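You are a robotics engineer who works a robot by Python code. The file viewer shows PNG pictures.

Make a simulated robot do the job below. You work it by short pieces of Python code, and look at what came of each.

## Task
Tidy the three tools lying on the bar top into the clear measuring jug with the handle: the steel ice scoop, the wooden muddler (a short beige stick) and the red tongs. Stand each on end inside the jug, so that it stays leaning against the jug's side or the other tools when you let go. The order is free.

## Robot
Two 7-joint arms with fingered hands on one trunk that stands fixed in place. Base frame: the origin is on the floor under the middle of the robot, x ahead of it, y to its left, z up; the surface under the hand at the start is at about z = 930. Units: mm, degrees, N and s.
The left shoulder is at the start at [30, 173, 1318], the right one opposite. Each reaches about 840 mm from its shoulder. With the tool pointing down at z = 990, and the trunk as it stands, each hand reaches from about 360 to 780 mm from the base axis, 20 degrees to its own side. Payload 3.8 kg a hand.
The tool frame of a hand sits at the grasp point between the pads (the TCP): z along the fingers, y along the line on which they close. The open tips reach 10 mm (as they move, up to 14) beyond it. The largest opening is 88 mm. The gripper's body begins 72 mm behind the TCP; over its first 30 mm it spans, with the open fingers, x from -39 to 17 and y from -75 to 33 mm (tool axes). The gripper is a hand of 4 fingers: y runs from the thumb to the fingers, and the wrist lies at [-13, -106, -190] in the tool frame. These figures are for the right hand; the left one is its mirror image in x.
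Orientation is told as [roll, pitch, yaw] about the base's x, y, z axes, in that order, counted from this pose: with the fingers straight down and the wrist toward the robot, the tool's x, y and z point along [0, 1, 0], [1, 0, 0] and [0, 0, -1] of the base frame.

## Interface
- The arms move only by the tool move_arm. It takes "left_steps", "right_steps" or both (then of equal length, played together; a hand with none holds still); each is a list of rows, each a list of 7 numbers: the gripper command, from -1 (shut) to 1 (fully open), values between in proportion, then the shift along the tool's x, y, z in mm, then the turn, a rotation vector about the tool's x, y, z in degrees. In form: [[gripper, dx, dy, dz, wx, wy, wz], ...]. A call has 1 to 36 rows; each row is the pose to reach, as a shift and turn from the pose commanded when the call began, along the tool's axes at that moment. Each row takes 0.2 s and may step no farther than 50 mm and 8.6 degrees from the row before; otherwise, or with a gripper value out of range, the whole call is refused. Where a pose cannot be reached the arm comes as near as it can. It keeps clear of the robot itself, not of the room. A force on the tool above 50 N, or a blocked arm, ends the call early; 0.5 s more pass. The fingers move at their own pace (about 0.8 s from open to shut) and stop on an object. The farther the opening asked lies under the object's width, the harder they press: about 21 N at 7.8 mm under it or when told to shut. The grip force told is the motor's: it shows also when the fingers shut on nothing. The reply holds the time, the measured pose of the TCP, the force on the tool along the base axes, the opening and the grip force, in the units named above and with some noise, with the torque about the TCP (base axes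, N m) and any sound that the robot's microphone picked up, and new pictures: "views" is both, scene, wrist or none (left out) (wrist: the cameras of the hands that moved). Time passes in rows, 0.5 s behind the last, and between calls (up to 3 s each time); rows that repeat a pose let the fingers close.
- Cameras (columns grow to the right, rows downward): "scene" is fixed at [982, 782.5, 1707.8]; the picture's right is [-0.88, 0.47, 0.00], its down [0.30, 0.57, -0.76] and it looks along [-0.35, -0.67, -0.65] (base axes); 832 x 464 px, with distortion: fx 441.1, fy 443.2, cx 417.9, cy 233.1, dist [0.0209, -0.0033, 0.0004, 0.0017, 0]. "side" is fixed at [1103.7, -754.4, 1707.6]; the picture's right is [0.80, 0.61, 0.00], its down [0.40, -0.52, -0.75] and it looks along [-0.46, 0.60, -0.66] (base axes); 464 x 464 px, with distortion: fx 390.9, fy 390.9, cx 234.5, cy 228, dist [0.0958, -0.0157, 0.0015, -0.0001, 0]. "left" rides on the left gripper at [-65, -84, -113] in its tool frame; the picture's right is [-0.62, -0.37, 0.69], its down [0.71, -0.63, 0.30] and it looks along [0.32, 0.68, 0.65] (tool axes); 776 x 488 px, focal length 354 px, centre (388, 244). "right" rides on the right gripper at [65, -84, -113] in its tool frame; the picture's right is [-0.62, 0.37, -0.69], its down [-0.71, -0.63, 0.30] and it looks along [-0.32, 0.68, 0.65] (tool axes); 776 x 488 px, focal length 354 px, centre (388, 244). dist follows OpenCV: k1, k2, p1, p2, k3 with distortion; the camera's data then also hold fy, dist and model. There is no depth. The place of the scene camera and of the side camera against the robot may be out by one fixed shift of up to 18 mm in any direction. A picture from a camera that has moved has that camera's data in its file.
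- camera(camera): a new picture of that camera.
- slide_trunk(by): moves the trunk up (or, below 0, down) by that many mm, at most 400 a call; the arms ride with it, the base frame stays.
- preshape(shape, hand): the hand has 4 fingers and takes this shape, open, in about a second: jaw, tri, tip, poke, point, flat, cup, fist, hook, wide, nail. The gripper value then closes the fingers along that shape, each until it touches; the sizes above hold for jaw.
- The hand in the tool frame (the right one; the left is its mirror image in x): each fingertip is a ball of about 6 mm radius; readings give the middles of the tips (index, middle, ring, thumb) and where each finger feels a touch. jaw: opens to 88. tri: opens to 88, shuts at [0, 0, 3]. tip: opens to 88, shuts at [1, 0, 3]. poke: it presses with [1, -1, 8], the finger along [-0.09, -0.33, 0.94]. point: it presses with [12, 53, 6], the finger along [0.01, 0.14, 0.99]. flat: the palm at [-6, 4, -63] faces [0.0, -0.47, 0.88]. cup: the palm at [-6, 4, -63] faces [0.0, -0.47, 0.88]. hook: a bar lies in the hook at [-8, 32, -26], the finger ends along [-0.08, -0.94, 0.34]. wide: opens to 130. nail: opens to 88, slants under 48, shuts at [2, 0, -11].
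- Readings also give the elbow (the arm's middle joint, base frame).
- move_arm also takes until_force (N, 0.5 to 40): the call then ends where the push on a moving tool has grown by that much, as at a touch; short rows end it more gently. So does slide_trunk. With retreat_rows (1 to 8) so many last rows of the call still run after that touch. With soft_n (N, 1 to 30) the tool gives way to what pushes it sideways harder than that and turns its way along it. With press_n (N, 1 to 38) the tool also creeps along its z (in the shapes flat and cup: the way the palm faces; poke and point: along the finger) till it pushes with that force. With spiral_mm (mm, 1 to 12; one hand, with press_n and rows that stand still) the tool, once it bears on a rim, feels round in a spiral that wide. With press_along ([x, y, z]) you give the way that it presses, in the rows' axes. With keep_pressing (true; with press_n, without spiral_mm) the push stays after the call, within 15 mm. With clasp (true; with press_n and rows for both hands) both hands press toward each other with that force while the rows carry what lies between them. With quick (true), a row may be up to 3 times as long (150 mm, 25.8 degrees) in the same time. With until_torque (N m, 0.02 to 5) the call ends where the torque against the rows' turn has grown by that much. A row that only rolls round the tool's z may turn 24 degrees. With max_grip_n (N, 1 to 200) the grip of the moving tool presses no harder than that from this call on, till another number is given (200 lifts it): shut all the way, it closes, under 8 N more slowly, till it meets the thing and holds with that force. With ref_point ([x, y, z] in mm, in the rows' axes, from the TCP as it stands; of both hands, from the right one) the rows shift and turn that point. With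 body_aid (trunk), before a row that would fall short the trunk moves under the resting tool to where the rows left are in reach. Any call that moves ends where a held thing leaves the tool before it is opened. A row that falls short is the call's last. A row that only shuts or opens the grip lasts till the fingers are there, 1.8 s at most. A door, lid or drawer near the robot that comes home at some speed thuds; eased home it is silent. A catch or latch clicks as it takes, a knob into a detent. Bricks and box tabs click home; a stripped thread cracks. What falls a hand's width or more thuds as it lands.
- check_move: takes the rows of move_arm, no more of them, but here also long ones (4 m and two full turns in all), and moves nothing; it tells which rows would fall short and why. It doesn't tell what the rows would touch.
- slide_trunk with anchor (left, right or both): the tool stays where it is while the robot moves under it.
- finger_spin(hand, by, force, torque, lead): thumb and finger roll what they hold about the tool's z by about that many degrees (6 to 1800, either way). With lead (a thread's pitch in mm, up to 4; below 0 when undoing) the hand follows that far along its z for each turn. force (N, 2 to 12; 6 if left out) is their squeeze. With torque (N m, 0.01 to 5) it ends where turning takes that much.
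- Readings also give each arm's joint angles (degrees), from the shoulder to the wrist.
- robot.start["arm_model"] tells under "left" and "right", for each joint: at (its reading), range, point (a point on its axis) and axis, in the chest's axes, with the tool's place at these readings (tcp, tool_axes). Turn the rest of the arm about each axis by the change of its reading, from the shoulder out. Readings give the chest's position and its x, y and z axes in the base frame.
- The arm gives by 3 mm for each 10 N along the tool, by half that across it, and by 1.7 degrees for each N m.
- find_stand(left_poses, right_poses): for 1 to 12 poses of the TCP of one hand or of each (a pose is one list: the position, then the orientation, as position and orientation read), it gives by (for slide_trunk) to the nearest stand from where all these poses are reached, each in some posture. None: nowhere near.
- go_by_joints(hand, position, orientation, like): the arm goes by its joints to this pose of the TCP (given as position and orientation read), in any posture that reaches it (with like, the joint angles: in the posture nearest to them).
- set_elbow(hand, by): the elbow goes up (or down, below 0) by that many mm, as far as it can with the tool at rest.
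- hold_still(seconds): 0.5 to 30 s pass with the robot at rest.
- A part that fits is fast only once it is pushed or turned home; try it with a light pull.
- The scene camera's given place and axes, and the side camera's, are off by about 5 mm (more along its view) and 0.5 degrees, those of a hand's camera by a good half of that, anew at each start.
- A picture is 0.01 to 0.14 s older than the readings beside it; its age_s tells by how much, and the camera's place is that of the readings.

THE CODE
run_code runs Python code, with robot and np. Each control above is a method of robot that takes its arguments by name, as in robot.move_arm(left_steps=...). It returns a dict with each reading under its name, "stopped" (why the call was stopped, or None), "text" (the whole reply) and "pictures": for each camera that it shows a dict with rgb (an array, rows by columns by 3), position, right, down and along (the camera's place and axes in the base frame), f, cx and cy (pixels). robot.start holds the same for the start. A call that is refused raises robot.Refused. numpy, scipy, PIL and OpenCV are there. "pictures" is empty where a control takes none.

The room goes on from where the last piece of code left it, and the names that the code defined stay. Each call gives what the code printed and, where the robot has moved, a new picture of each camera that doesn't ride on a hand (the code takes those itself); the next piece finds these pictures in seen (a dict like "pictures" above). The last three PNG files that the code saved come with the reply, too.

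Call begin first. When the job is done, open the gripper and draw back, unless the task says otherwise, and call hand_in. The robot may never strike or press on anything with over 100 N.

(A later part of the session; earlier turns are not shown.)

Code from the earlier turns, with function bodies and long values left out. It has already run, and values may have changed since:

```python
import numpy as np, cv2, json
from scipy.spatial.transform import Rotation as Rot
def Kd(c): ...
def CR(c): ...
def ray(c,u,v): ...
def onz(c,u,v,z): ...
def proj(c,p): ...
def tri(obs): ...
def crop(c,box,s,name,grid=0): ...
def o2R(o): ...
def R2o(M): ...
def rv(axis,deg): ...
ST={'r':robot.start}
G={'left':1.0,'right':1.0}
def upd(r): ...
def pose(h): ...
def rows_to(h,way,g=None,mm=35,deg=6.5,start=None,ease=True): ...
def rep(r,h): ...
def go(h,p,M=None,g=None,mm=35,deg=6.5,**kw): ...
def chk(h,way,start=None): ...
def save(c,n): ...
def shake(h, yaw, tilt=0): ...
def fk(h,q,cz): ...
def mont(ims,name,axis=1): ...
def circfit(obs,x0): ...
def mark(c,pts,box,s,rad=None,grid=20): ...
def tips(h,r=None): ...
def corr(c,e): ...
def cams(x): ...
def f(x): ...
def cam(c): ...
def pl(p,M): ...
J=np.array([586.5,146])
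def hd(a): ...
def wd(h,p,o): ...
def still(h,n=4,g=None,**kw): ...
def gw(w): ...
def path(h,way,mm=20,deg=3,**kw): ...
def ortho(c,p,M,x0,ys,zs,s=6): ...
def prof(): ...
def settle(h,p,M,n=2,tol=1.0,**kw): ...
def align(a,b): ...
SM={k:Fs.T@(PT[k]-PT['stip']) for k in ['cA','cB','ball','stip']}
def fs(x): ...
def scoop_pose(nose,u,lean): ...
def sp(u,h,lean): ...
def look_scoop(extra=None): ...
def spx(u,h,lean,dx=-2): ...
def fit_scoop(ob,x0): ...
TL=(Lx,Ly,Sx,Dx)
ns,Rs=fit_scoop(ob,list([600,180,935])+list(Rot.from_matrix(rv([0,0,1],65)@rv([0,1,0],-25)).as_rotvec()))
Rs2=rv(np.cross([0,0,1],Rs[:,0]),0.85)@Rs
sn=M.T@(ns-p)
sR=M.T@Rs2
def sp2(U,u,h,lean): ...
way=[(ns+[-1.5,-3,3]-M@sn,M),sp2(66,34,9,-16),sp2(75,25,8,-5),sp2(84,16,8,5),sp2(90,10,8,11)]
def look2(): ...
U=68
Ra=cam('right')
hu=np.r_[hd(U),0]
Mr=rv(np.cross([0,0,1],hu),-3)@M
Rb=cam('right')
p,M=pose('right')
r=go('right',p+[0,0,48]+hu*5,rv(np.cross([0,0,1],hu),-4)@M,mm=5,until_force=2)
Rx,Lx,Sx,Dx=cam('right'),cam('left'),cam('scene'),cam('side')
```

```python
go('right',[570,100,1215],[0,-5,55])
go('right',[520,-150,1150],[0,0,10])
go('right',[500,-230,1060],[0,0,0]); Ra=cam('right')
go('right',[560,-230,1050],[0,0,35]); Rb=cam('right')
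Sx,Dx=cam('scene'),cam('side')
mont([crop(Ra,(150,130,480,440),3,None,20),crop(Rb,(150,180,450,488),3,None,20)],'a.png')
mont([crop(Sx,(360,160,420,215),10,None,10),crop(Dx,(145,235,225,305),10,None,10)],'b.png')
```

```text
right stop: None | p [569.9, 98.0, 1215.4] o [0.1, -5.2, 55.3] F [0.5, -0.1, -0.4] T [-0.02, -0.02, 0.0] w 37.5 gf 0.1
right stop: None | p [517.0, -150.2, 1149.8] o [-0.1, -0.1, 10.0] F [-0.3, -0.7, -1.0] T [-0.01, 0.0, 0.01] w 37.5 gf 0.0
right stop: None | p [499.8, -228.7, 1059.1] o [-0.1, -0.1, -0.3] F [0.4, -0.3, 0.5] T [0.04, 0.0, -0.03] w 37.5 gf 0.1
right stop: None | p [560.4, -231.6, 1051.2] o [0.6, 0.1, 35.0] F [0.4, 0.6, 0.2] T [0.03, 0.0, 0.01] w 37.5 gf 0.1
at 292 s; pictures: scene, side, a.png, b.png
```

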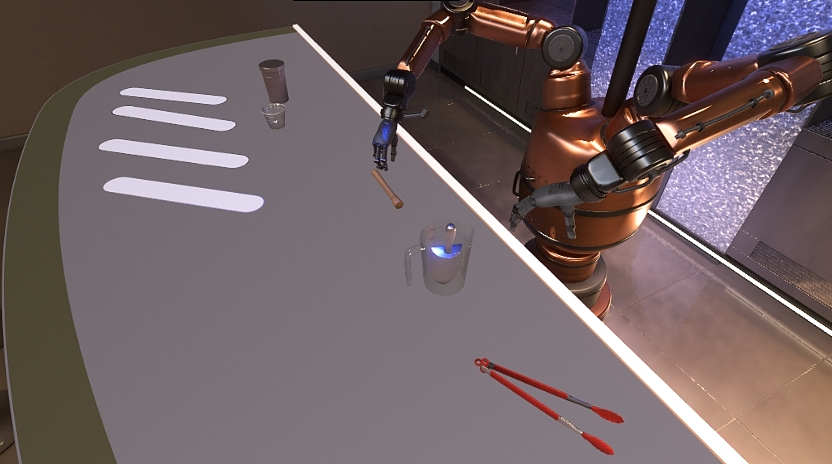

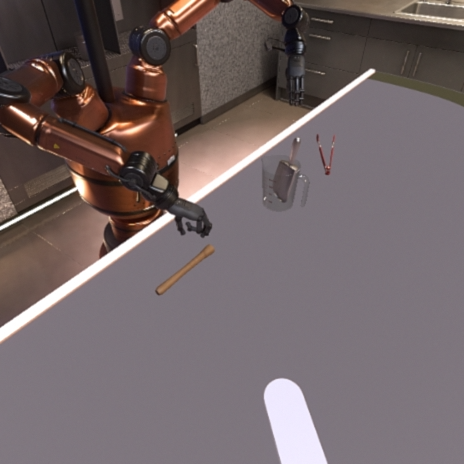

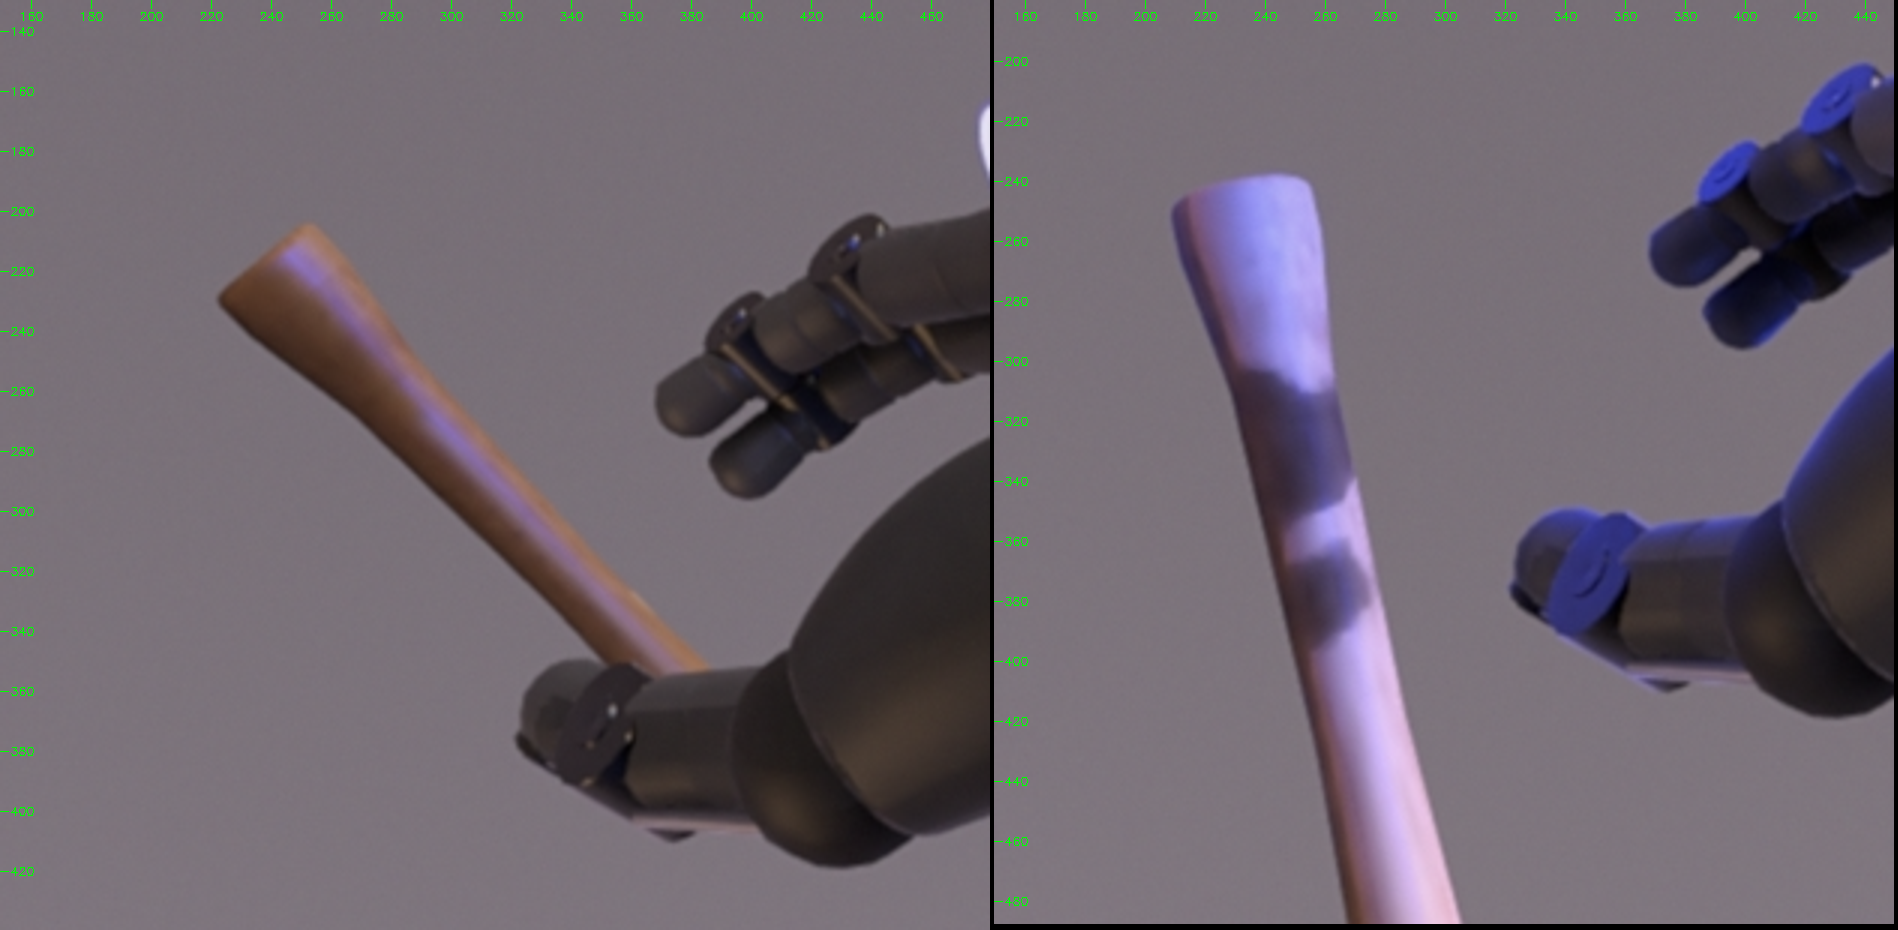

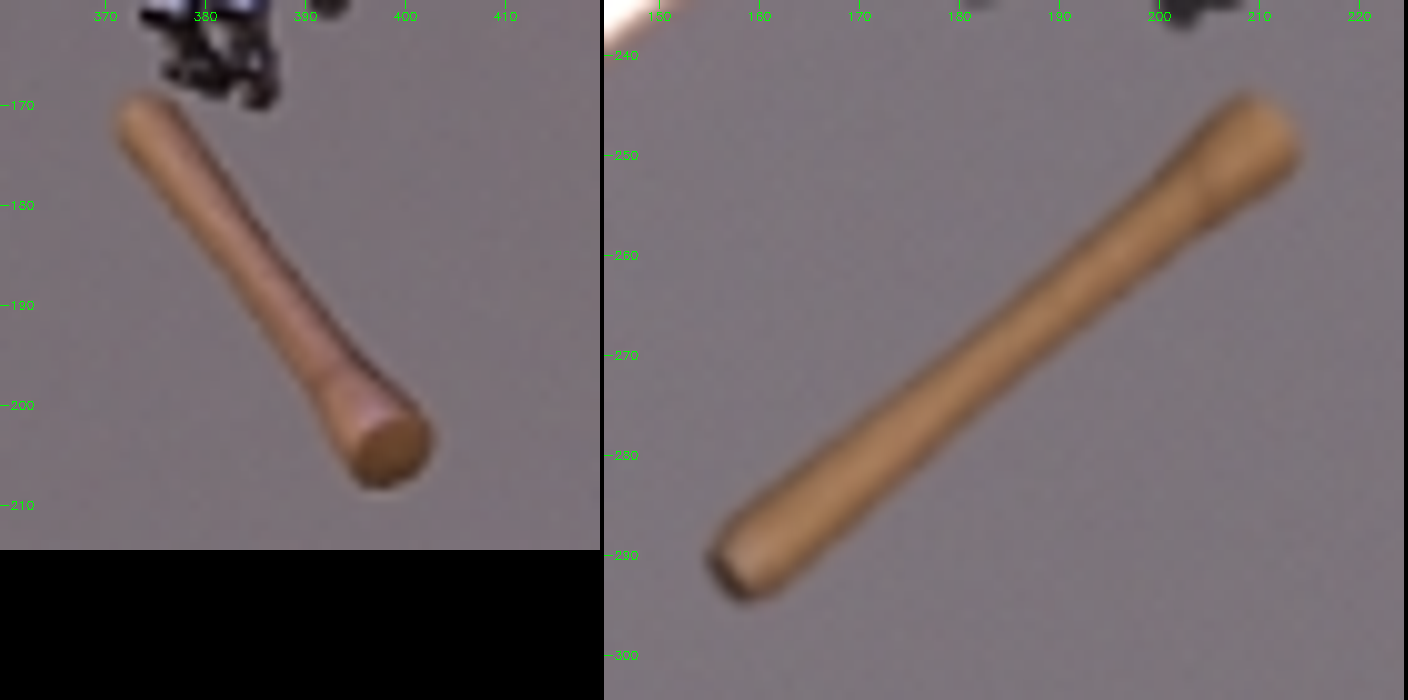

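```python
mh,e=tri([(Ra,238,217),(Rb,232,245),(Sx,398.5,204.3),(Dx,211.3,247)]); print(mh,e)
mt,e=tri([(Sx,373.7,170.7),(Dx,156.7,292.3)]); print(mt,e,np.linalg.norm(mh-mt))
nk,e=tri([(Ra,279,260),(Rb,246,308),(Dx,202.5,255)]); print('neck',nk,e,np.linalg.norm(nk-mh))
print([onz(Rb,u,v,943) for u,v in ((246,308),(267.5,400),(287,486))],onz(Ra,365,343,942.5))
for (c,a,b,z) in [(Rb,(209,249),(256,241),945),(Rb,(229,311),(263.5,305),944),(Rb,(252.5,402),(283,396),943),(Rb,(268,487),(305,483),942)]:
    mid=onz(c,(a[0]+b[0])/2,(a[1]+b[1])/2,z); r1=ray(c,*a)[1];r2=ray(c,*b)[1]
    print(np.linalg.norm(mid-mh).round(),'dia',(np.arccos(r1@r2)*np.linalg.norm(mid-c['position'])).round(1))
```

```text
[ 559.  -166.2  946.9] [0.8 1.6 1.2 2.3]
[ 552.6 -370.5  943.8] [0.6 0.6] 204.43746585205002
neck [ 557.9 -206.1  946.4] [1.4 2.3 3.8] 39.91776135762732
[array([ 558.1, -207.8,  943. ]), array([ 557.1, -264.6,  943. ]), array([ 555.8, -313.6,  943. ])] [ 559.9 -305.6  942.5]
2.0 dia 27.9
42.0 dia 20.1
98.0 dia 17.4
147.0 dia 20.7
at 292 s; pictures: none, as the robot has not moved
```

```python
ma=(mt-mh); ma[2]=0; ma/=np.linalg.norm(ma); myaw=np.degrees(np.arctan2(ma[1],ma[0]))+90; print(myaw)
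gc=np.r_[(mh+ma*34)[:2],943.3]
Mq=o2R([-20,0,myaw]); pq=gc-Mq@[0,0,3]
go('right',pq+[0,0,45],Mq,g=gw(42),mm=20)
go('right',pq+[0,0,8],Mq,mm=8)
go('right',pq,Mq,mm=2,until_force=3)
settle('right',pq,Mq,n=2,tol=1.2)
still('right',2,g=gw(28),max_grip_n=6)
r=still('right',4,g=-1,max_grip_n=6); print(r['right_fingertips'])
Ra=cam('right')
piv=np.r_[mt[:2],930.]
def mpose(e,roll,dz=0):
    c,s=np.cos(np.radians(e)),np.sin(np.radians(e))
    g=piv-ma*(170*c-0*s)+np.array([0,0,170*s+13*c+dz]); M=o2R([roll,0,myaw])
    return g-M@[0,0,3],M
ok=r['right_grip_width']>12
if ok:
    r=path('right',[mpose(e,-20) for e in (8,16,24,32)],mm=7)
    print(r['right_fingertips'])
Rb=cam('right')
mont([crop(x,(150,180,560,488),2,None,20) for x in (Ra,Rb)],'a.png')
```

```text
-1.79427810602634
right stop: None | p [561.1, -197.4, 991.6] o [-20.3, -0.3, -1.6] F [0.3, -0.2, 0.2] T [-0.02, -0.02, -0.01] w 41.1 gf 0.0
right stop: None | p [554.9, -199.3, 951.6] o [-20.2, 0.1, -2.2] F [1.0, 0.5, -0.6] T [-0.01, 0.02, -0.01] w 41.1 gf 0.0
right stop: None | p [559.0, -199.2, 946.4] o [-19.7, -0.1, -1.8] F [-0.3, 0.5, 0.0] T [0.01, -0.01, -0.01] w 41.1 gf 0.1
right stop: None | p [559.1, -199.2, 946.5] o [-19.7, -0.1, -1.8] F [-0.4, -0.2, 0.7] T [0.0, -0.01, 0.01] w 28.7 gf 0.0
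right stop: None | p [559.0, -199.2, 946.6] o [-19.7, -0.1, -1.8] F [0.9, -0.2, 0.7] T [-0.02, 0.0, 0.0] w 17.1 gf 5.6
    right_touch: [[7.4, 10.7, 3.2], [-6.8, 9.3, 3.9], -, [1.1, -12.1, 2.5]]
[[6.6, 14.7, 3.1], [-7.9, 13.0, 3.2], [-20.9, -5.9, -50.8], [-0.3, -15.8, 2.0]]
right stop: None | p [557.4, -225.7, 1035.4] o [-20.2, 0.1, -1.6] F [-0.8, 0.0, -0.6] T [0.02, 0.05, -0.03] w 16.4 gf 6.1
    right_touch: [[7.1, 11.0, 3.4], [-5.0, 7.6, 5.7], -, [0.2, -11.8, 2.2]]
[[6.6, 14.7, 3.1], [-8.2, 12.1, 2.7], [-21.5, -2.1, -55.0], [-0.8, -15.8, 1.6]]
at 303 s; pictures: scene, side, a.png
```

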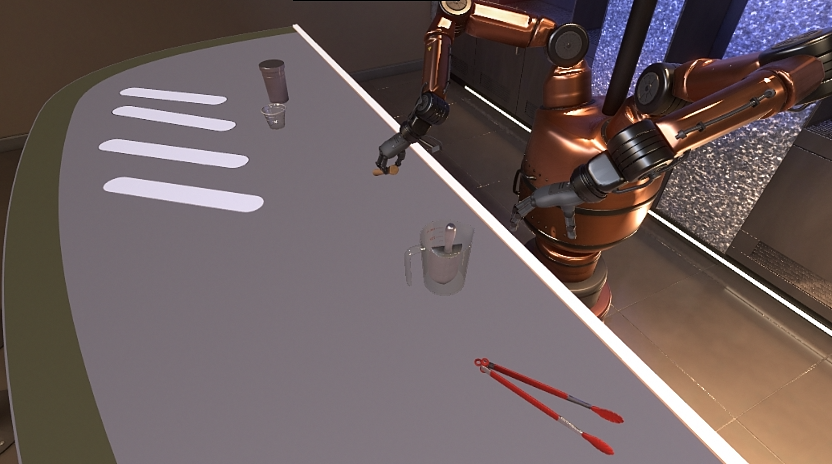

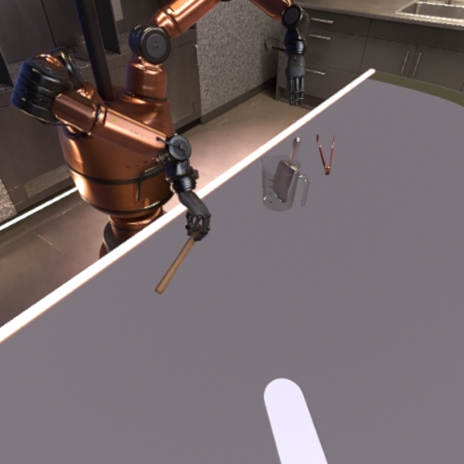

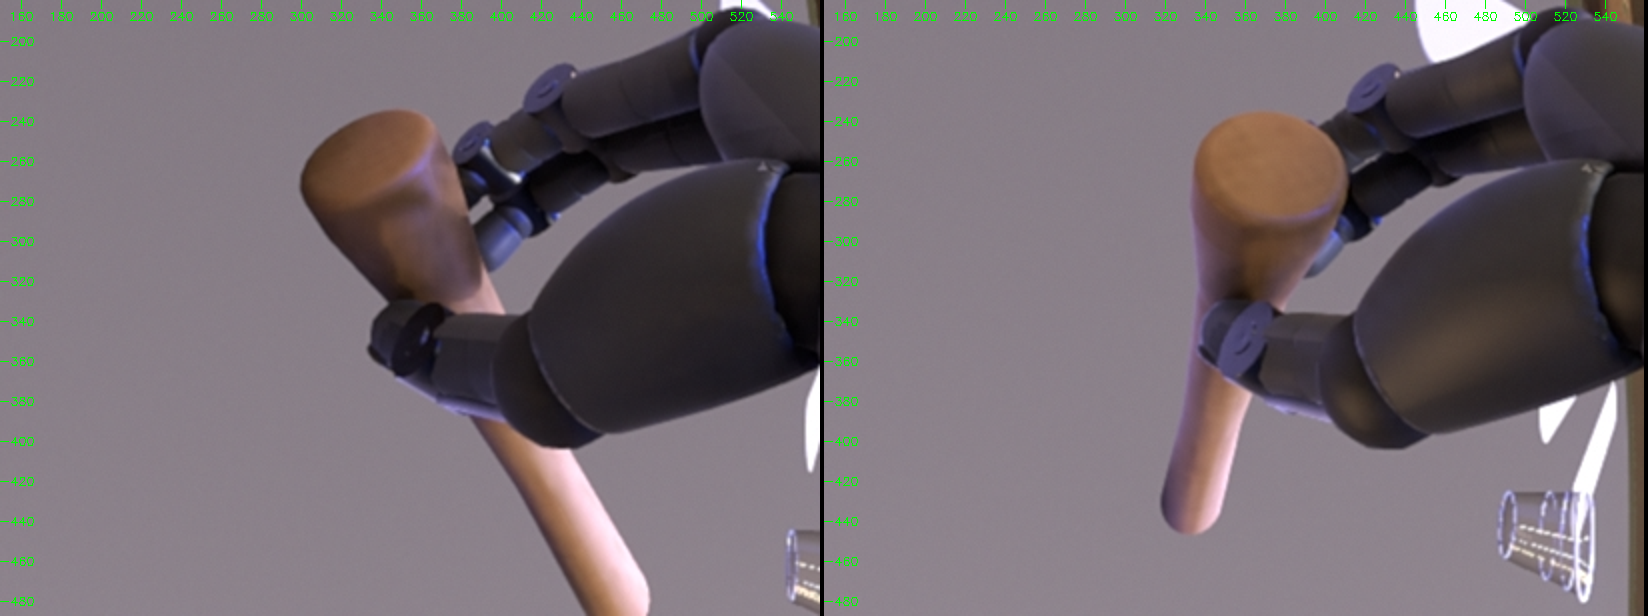

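```python
r=path('right',[mpose(e,-20) for e in (40,48,55)],mm=6); print(r['right_fingertips'])
Ra=cam('right')
if r['right_grip_width']>13 and not r['stopped']:
    r=path('right',[mpose(e,-20) for e in (62,70)],mm=6); print(r['right_fingertips'])
r=still('right',5); print(r['right_mean force'])
Rb=cam('right');Sx,Dx=cam('scene'),cam('side')
mont([crop(x,(150,180,560,488),2,None,20) for x in (Ra,Rb)],'a.png')
mont([crop(Sx,(345,110,425,190),8,None,10),crop(Dx,(130,205,215,305),8,None,10)],'b.png')
```

```text
right stop: None | p [555.5, -270.8, 1079.5] o [-19.7, -0.1, -1.6] F [0.4, 0.3, -0.7] T [0.04, -0.01, -0.02] w 16.2 gf 5.7
    right_touch: [[6.1, 11.2, 3.0], [-3.3, 7.4, 2.7], -, [1.1, -10.7, 2.1]]
[[7.4, 14.3, 2.7], [-7.7, 9.6, 3.7], [-21.5, -2.1, -55.0], [0.0, -15.3, 1.8]]
right stop: None | p [553.9, -311.2, 1097.3] o [-20.1, 0.2, -1.6] F [0.3, 0.1, -0.4] T [0.02, 0.03, 0.01] w 15.9 gf 6.0
    right_touch: [[5.9, 11.2, 3.6], [-3.2, 6.7, 3.3], -, [1.5, -11.3, 1.9]]
[[7.4, 14.3, 2.7], [-7.8, 11.3, 3.2], [-21.5, -2.1, -55.0], [0.0, -15.3, 1.8]]
right stop: None | p [554.0, -310.9, 1097.1] o [-20.0, 0.2, -1.7] F [0.3, 0.7, -0.7] T [0.02, 0.01, 0.03] w 16.1 gf 6.5
    right_touch: [[7.0, 10.7, 2.9], [-2.9, 7.1, 3.2], -, [1.9, -10.8, 2.1]]
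[0.33, 0.21, -0.49]
at 309 s; pictures: scene, side, a.png, b.png
```

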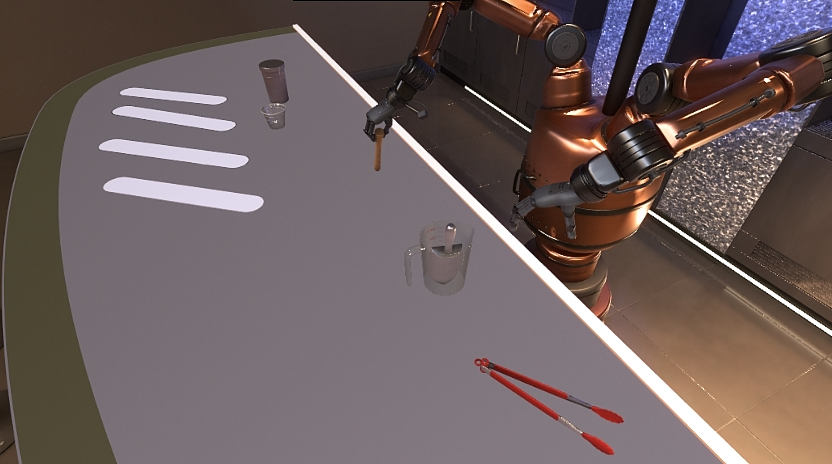

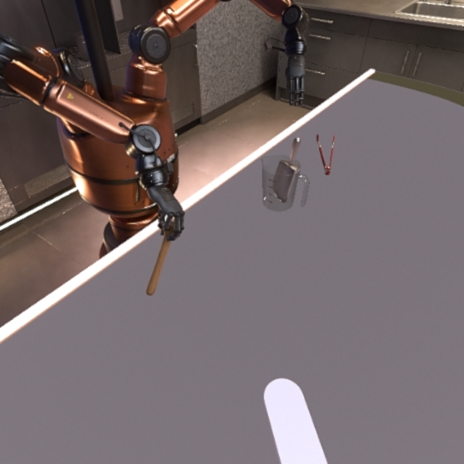

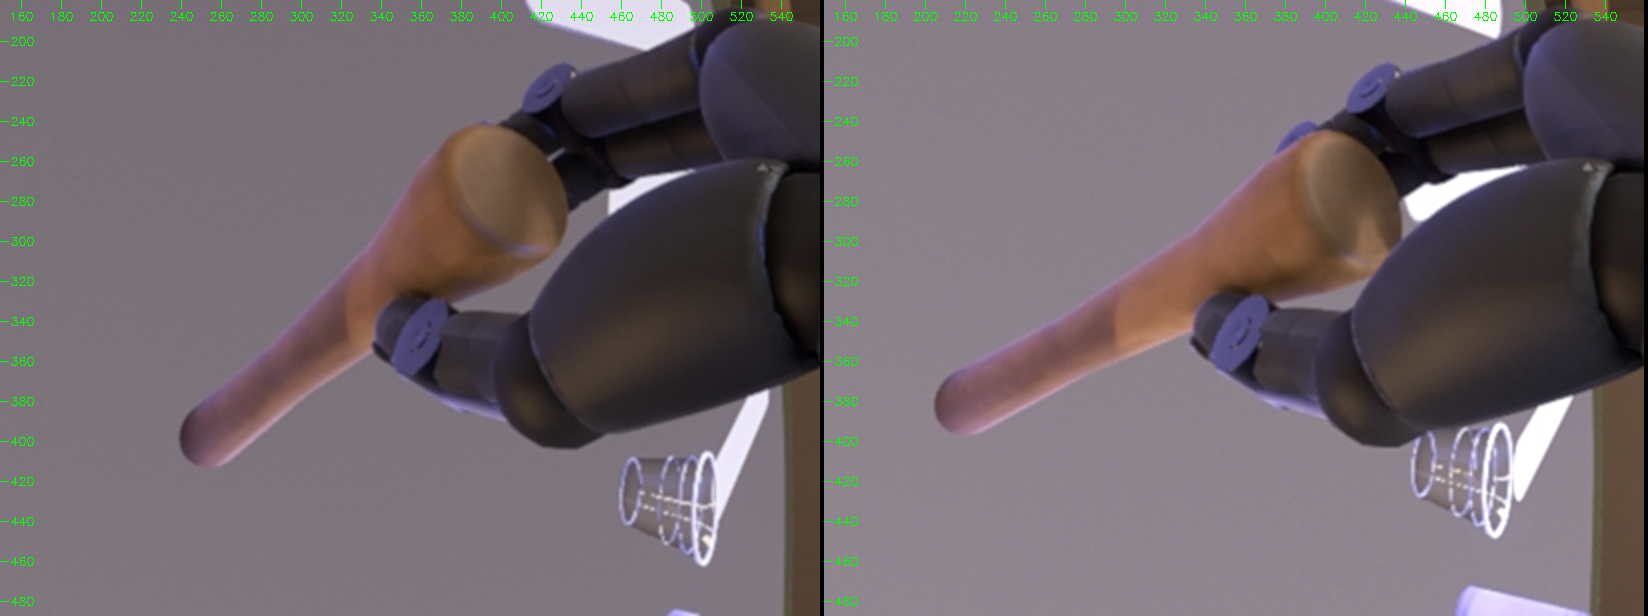

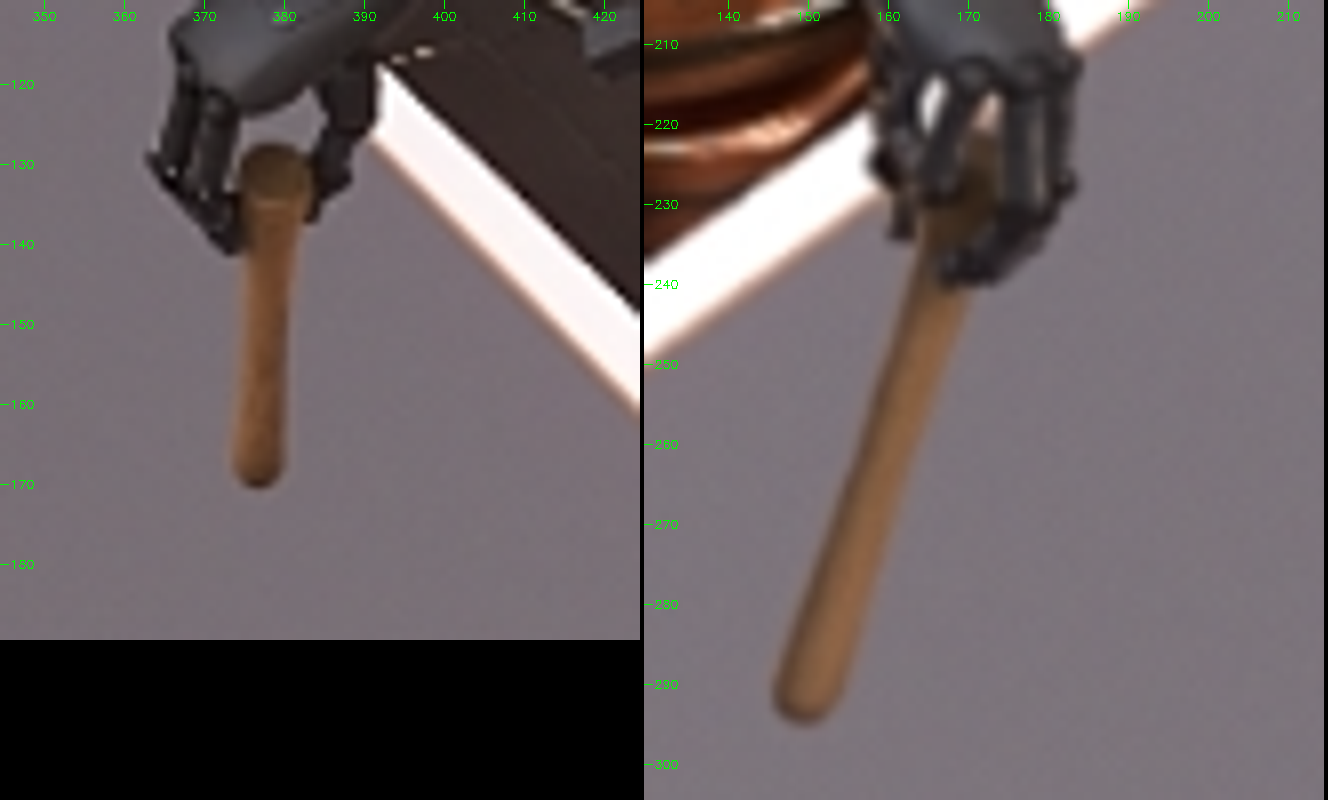

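```python
p,M=pose('right')
tb,e=tri([(Rb,220,381),(Sx,376.7,167.3),(Dx,149.6,291)]); print(tb,e)
hf,e=tri([(Rb,413,278),(Sx,379,131)]); print(hf,e)
tbt=M.T@(tb-p); hft=M.T@(hf-p); mz=(tbt-hft)/np.linalg.norm(tbt-hft); print(tbt,hft,np.round(mz,3).tolist(),np.linalg.norm(tbt-hft))
foot=hft+mz*204.4; print('foot',foot,p+M@foot)
Mv=Rot.from_rotvec(align(M@mz,np.array([0,0,-1.]))).as_matrix()@M
fw=p+M@foot; fw[2]=936
r=path('right',[(fw-Mv@foot,Mv)],mm=6,deg=2.5,until_force=3)
r=upd(robot.hold_still(seconds=4)); rep(r,'right'); print(r['right_mean force'],r['right_fingertips'])
Rc=cam('right')
p,M=pose('right')
mont([mark(Rb,[tb,hf],(150,180,560,488),2),mark(Rc,[p+M@tbt,p+M@hft],(150,180,560,488),2)],'a.png')
```

```text
[ 537.9 -379.5  947.1] [0.8 0.5 1.2]
[ 556.5 -291.9 1122.6] [0.5 0.5]
[-13.5 -13.5 164.6] [  9.2   1.9 -30.5] [-0.115, -0.078, 0.99] 197.04274974526794
foot [-14.4 -14.1 171.9] [ 537.2 -382.7  940.5]
right stop: None | p [537.9, -389.1, 1109.3] o [6.5, -4.6, -2.9] F [0.2, -1.1, -1.3] T [0.0, 0.04, 0.0] w 15.8 gf 6.0
    right_touch: [[6.2, 10.7, 2.9], [-4.4, 6.6, 3.0], -, [1.1, -10.5, 2.4]]
right stop: None | p [537.8, -389.0, 1109.3] o [6.7, -4.7, -2.8] F [0.1, 0.4, -0.5] T [-0.01, -0.02, 0.02] w 15.8 gf 5.6
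    right_touch: [[5.8, 10.9, 3.7], [-4.4, 6.7, 1.6], -, [0.9, -10.5, 2.3]]
[0.14, 0.02, -0.68] [[7.4, 14.3, 2.7], [-7.6, 10.3, 2.7], [-21.5, -2.1, -55.0], [-0.2, -15.0, 1.8]]
at 316 s; pictures: scene, side, a.png
```

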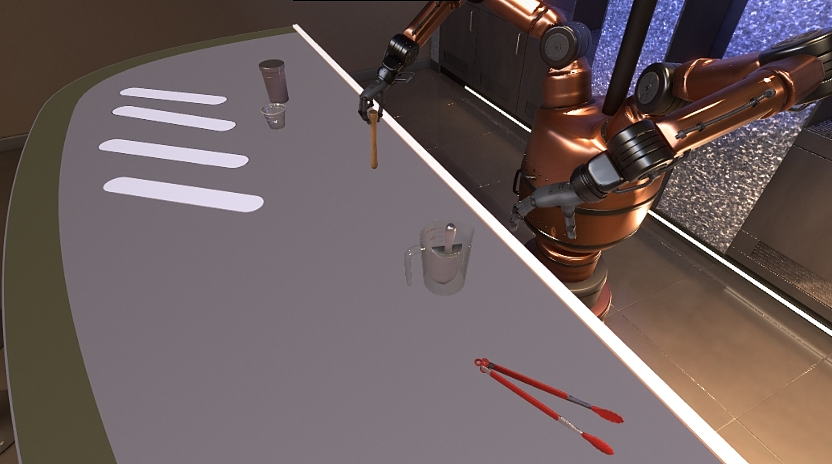

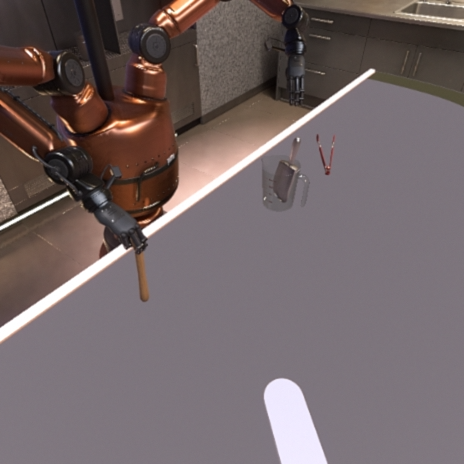

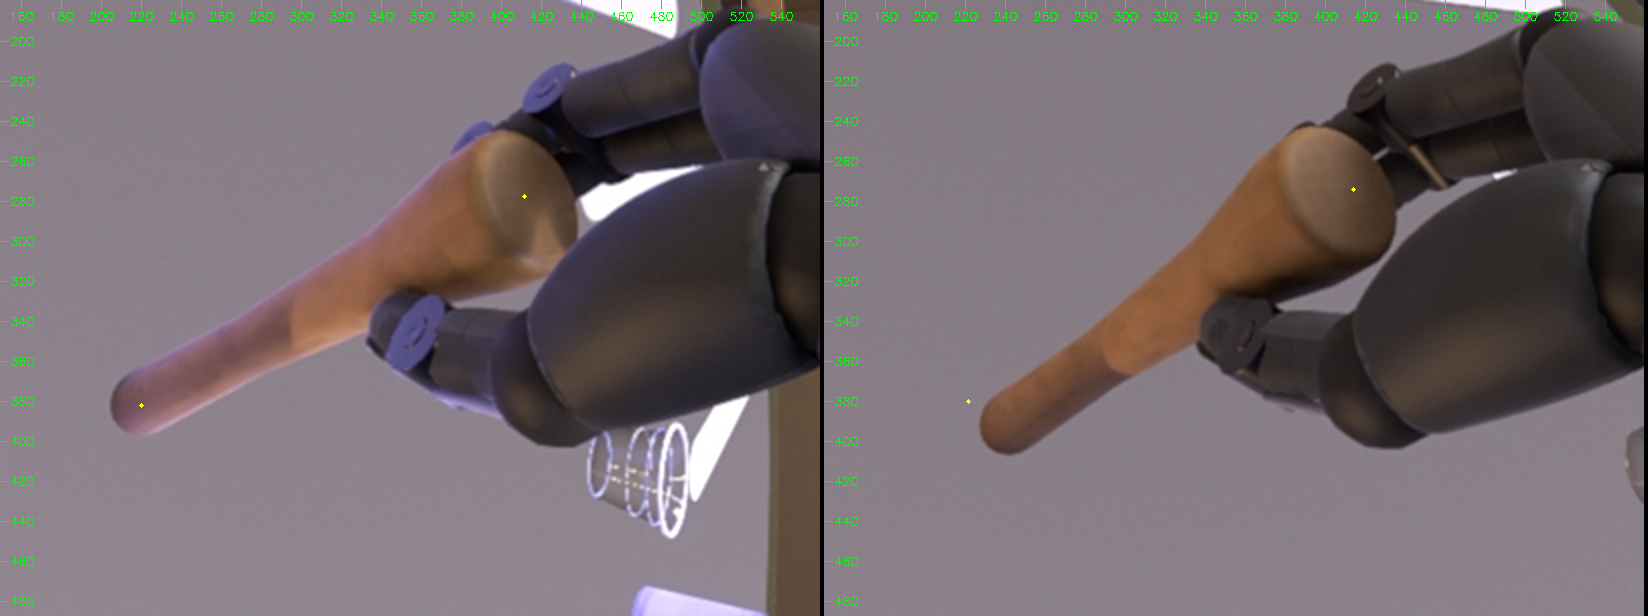

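```python
go('left',[520,440,1150],[0,0,-5])
upd(robot.preshape(shape='tri',hand='left')); G['left']=1
go('left',[560,450,1070],[0,0,5],g=gw(48))
La=cam('left'); Sx=cam('scene'); Dx=cam('side')
print(ST['r']['left_fingertips'])
mont([crop(La,(380,40,680,488),2,None,20),crop(TL[1],(420,150,580,480),3,None,20)],'a.png')
mont([crop(TL[2],(465,345,635,460),6,None,10),crop(TL[0],(660,60,776,180),4,None,10)],'b.png')
```

```text
left stop: None | p [519.3, 438.2, 1148.5] o [0.2, -0.1, -5.0] F [0.2, -0.8, -0.3] T [0.03, -0.02, 0.0] w 87.9 gf 0.0
    right_touch: [[5.9, 10.6, 2.7], [-4.5, 7.3, 2.7], -, [1.3, -10.7, 2.4]]
left stop: None | p [559.8, 449.2, 1074.1] o [-0.3, 0.3, 4.8] F [0.4, 0.5, 1.2] T [0.01, 0.0, 0.01] w 46.3 gf 0.1
    right_touch: [[6.0, 11.0, 2.5], [-3.6, 6.7, 3.0], -, [0.3, -11.0, 1.0]]
[[-6.4, 29.9, 3.9], [7.6, 29.1, 3.2], [21.1, -5.7, -47.1], [0.1, -30.2, 1.6]]
at 321 s; pictures: scene, side, a.png, b.png
```

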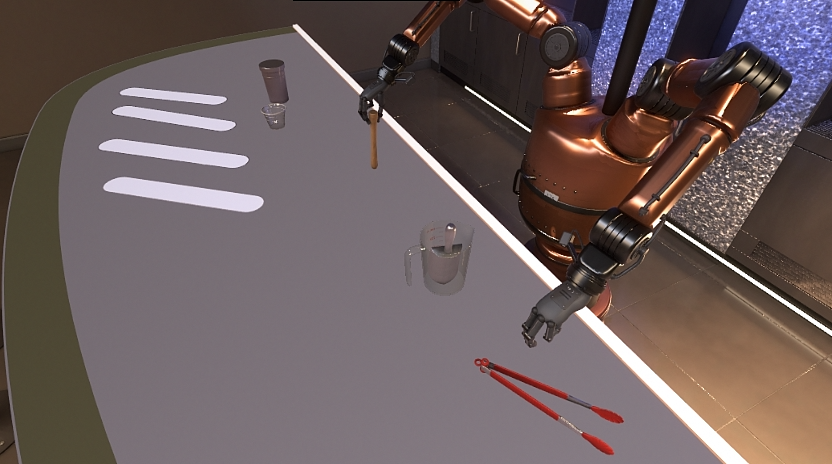

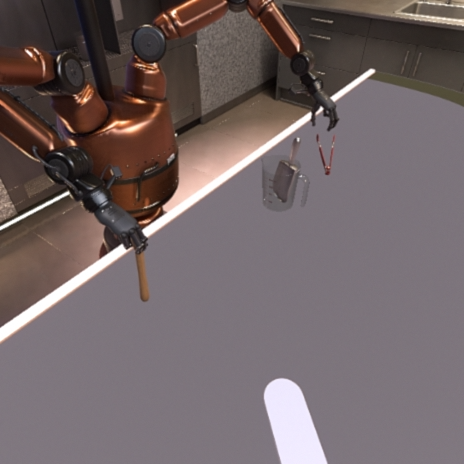

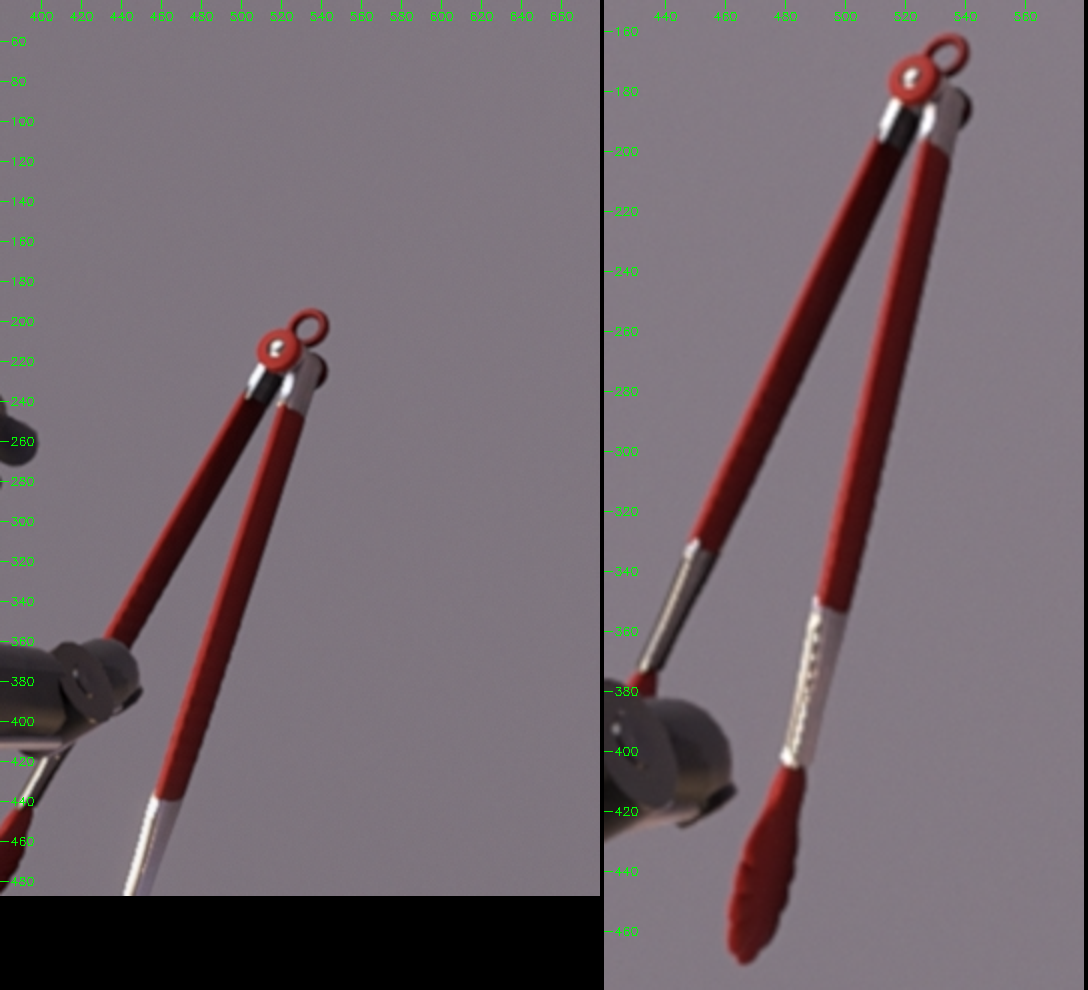

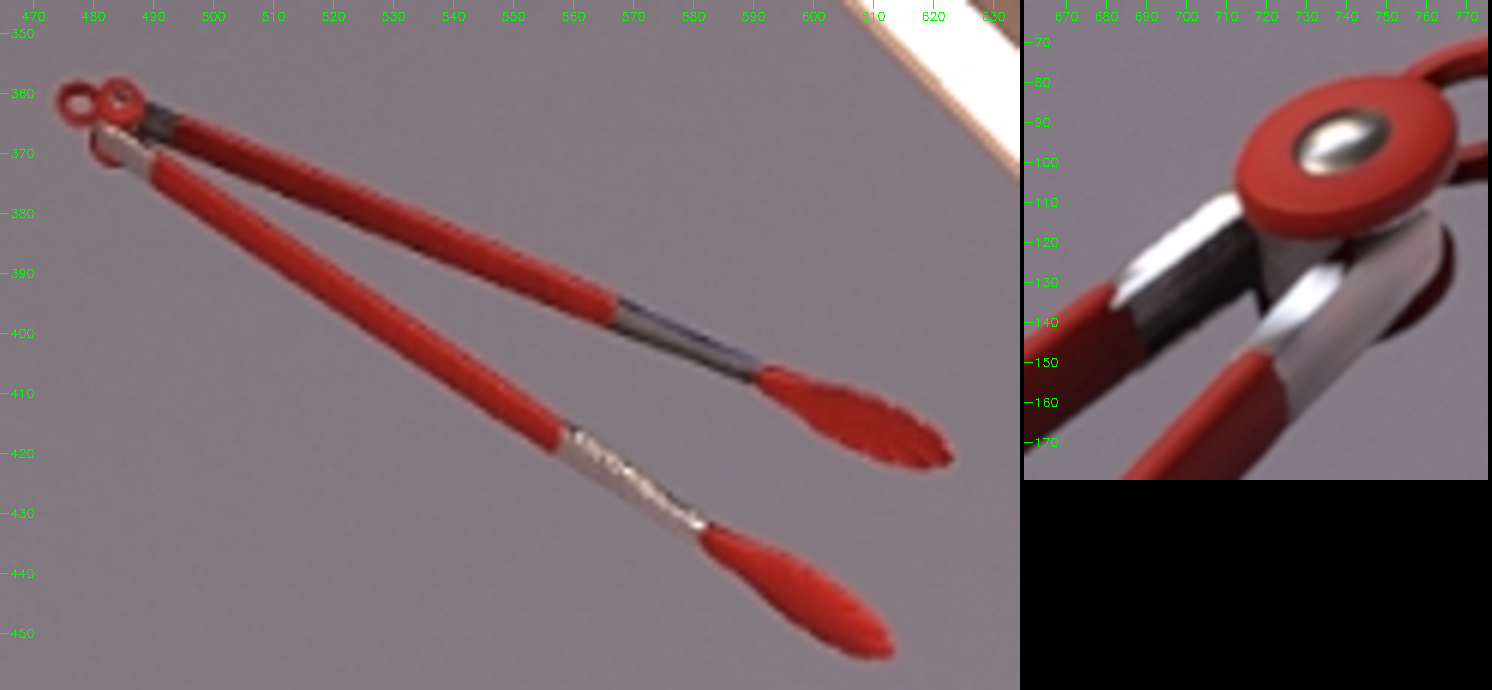

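```python
A0,A1,AS=TL[0],TL[1],TL[2]
kn,e=tri([(La,518.5,214),(A1,522.5,175.5),(A0,739,95.5),(AS,484.3,360.7)]); print('knob',kn,e)
t1,e=tri([(A1,465.5,470),(AS,623,421)]); print(t1,e)
t2=onz(AS,613,453.3,t1[2]); print(t2)
s1,e=tri([(La,525,243.5),(A1,530,199),(A0,720,154),(AS,493.3,365.7)]); print('sleeve near',s1,e)
s2,e=tri([(La,506.5,238),(A1,515.5,197),(A0,685,141),(AS,490,372.3)]); print('sleeve far',s2,e)
tm=(t1+t2)/2; ta=tm-kn; ta[2]=0; TLEN=np.linalg.norm(ta); ta/=TLEN; tyaw=np.degrees(np.arctan2(ta[1],ta[0]))-90; print(TLEN,tyaw)
tg=np.r_[(kn+ta*33)[:2],946.8]
Mt=o2R([15,0,tyaw]); ptg=tg-Mt@[0,0,3]; print(ptg,np.round(Mt[:,2],2).tolist(),'cam',ptg+Mt@[-65,-84,-113])
go('left',ptg+[0,0,40],Mt,mm=20,deg=4)
Lb=cam('left'); print(ST['r']['left_elbow'])
mont([mark(Lb,[kn,s1,s2,tg,t1,t2],(250,150,650,488),3)],'a.png')
```

```text
knob [634.7 394.6 960.7] [0.9 0.5 1.1 1.6]
[476.4 602.2 947.2] [0.4 0.4]
[535.  635.  947.2]
sleeve near [619.5 405.9 948.3] [0.9 0.8 1.  1.6]
sleeve far [633.2 413.9 947.2] [1.3 1.3 1.7 0.9]
258.4691096621992 29.938222413659844
[618.6 422.5 949.7] [-0.13, 0.22, -0.97] cam [ 591.7  300.8 1042. ]
left stop: None | p [620.5, 425.9, 986.6] o [15.2, -0.2, 30.2] F [-0.7, 0.1, 0.4] T [0.04, -0.02, -0.01] w 46.9 gf 0.1
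    right_touch: [[6.7, 11.1, 3.2], [-3.5, 7.7, 2.7], -, [0.9, -10.8, 1.7]]
[350.9, 214.4, 1356.8]
at 323 s; pictures: scene, side, a.png
```

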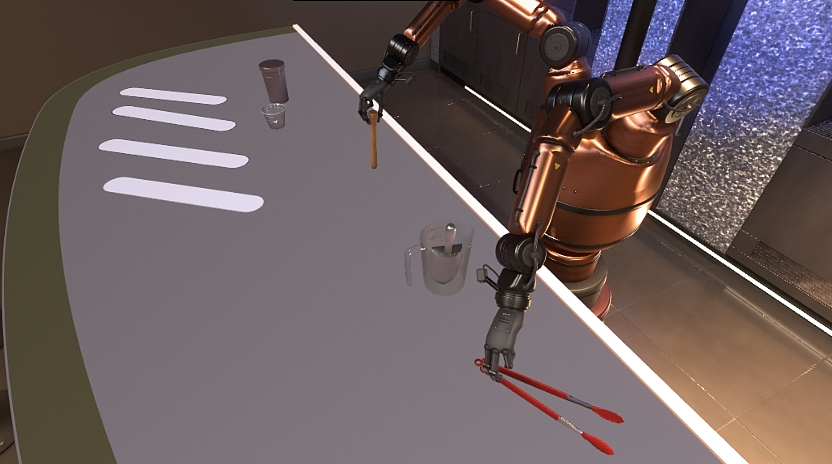

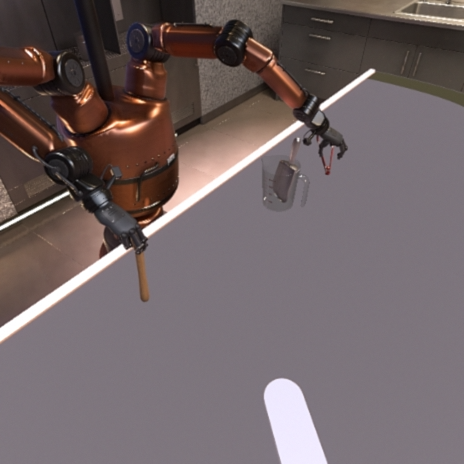

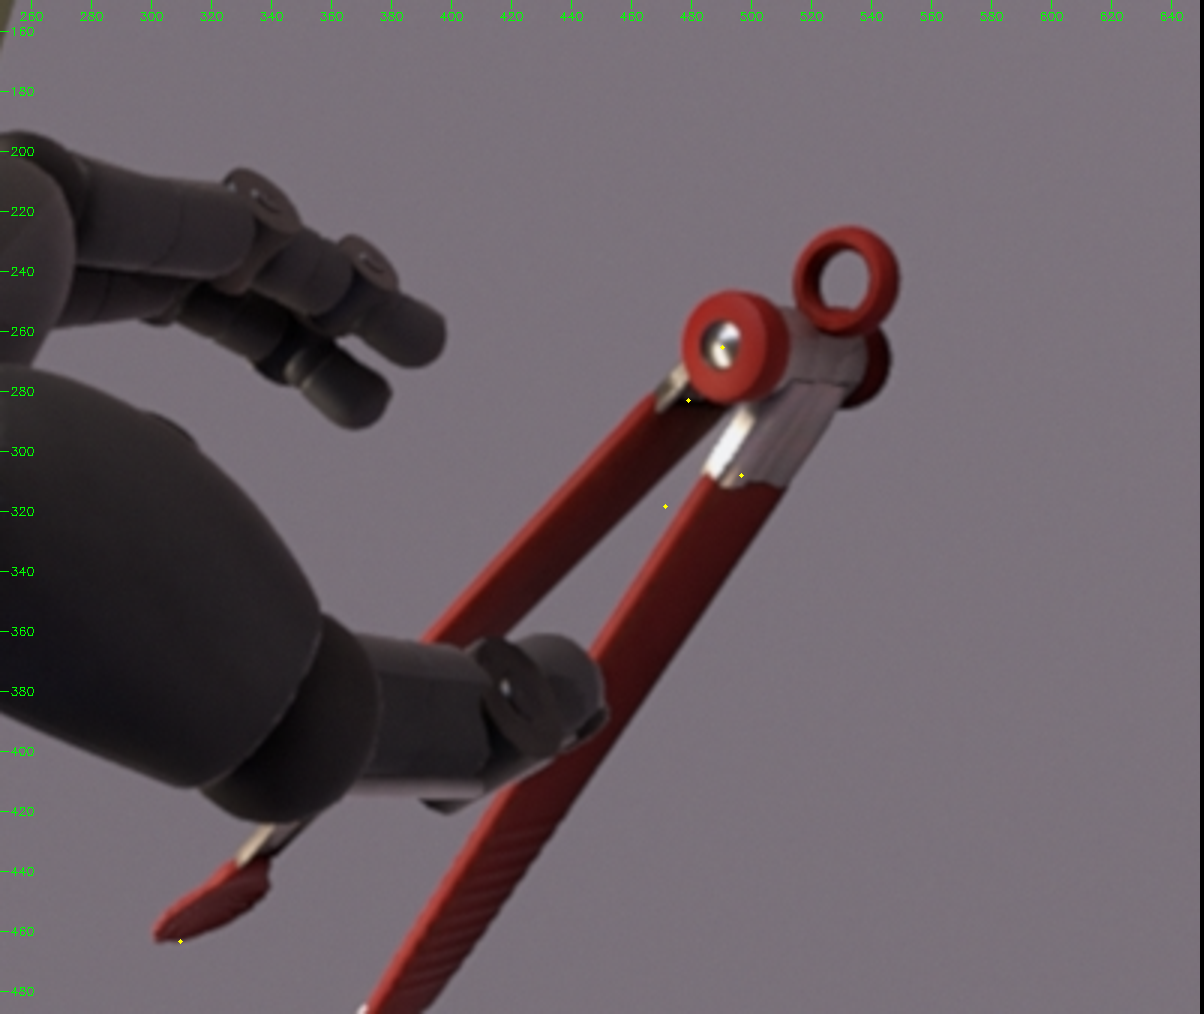

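```python
def rep(r,h):
    print(h,'stop:',r.get('stopped'),'| p',r[h+'_position'],'o',r[h+'_orientation'],'F',r[h+'_contact_force'],'T',r[h+'_ft_torque'],'w',r[h+'_grip_width'],'gf',r[h+'_grip_force'])
    for l in r['text'].split('\n'):
        if l.startswith(h+'_touch') or any(k in l.lower() for k in ['sound','short','heard','thud']): print('   ',l)
tg[2]=945.5; ptg=tg-Mt@[0,0,3]
go('left',ptg+[0,0,8],Mt,mm=8)
go('left',ptg,Mt,mm=2,until_force=3)
settle('left',ptg,Mt,n=2,tol=1.0)
still('left',2,g=gw(29),max_grip_n=13)
r=still('left',5,g=-1,max_grip_n=13); print(r['left_fingertips'])
La=cam('left')
TA=TLEN-33
tpiv=np.r_[(kn+ta*TLEN)[:2],930.]
def tpose(e,roll,dz=0):
    c,s=np.cos(np.radians(e)),np.sin(np.radians(e))
    # head outline ~ ellipse, half width 15, half length 28
    lift=np.sqrt((28*s)**2+(15.5*c)**2)-28*s
    g=tpiv-ta*(TA*c)+np.array([0,0,TA*s+lift+dz]); M=o2R([roll,0,tyaw])
    return g-M@[0,0,3],M
if r['left_grip_width']>10:
    r=path('left',[tpose(e,15) for e in (6,12,18)],mm=7); print(r['left_fingertips'])
Lb=cam('left')
mont([crop(x,(250,150,650,488),2,None,20) for x in (La,Lb)],'a.png')
```

```text
left stop: None | p [618.9, 422.3, 957.6] o [15.0, 0.2, 29.6] F [1.1, -0.5, 0.8] T [0.01, -0.01, -0.03] w 46.9 gf 0.0
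left stop: None | p [619.0, 423.4, 947.5] o [15.3, -0.2, 30.1] F [0.8, 0.1, -0.6] T [0.0, 0.01, 0.04] w 46.9 gf 0.1
left stop: None | p [617.1, 421.1, 947.6] o [14.5, 0.0, 30.2] F [-0.9, 0.4, -0.1] T [0.01, 0.01, 0.01] w 46.9 gf 0.0
left stop: None | p [619.4, 422.4, 948.8] o [15.3, -0.2, 29.6] F [-0.2, 0.6, 0.3] T [-0.01, 0.0, -0.01] w 46.9 gf 0.0
left stop: None | p [619.8, 422.3, 949.3] o [15.3, -0.2, 29.6] F [0.3, 0.6, -0.4] T [-0.02, 0.03, -0.02] w 30.0 gf 0.0
left stop: None | p [619.9, 422.3, 949.1] o [15.3, -0.2, 29.5] F [-0.8, -0.4, 0.1] T [0.0, -0.03, -0.04] w 19.5 gf 13.0
    left_touch: [[-5.9, 9.7, 2.9], [7.8, 11.4, 2.9], -, [0.9, -11.0, 2.1]]
[[-7.6, 13.0, 3.4], [7.6, 14.9, 3.4], [21.3, -5.1, -53.1], [0.4, -15.7, 1.7]]
left stop: None | p [612.3, 431.2, 1009.5] o [15.0, 0.2, 30.1] F [0.0, -0.3, 0.0] T [-0.03, -0.02, -0.02] w 19.4 gf 13.3
    left_touch: [[-7.8, 8.3, 2.5], [7.9, 9.6, 3.1], -, [-0.9, -11.4, 2.1]]
[[-8.1, 13.6, 2.7], [7.9, 13.5, 2.7], [20.4, -4.0, -55.2], [-1.2, -14.6, 2.3]]
at 333 s; pictures: scene, side, a.png
```

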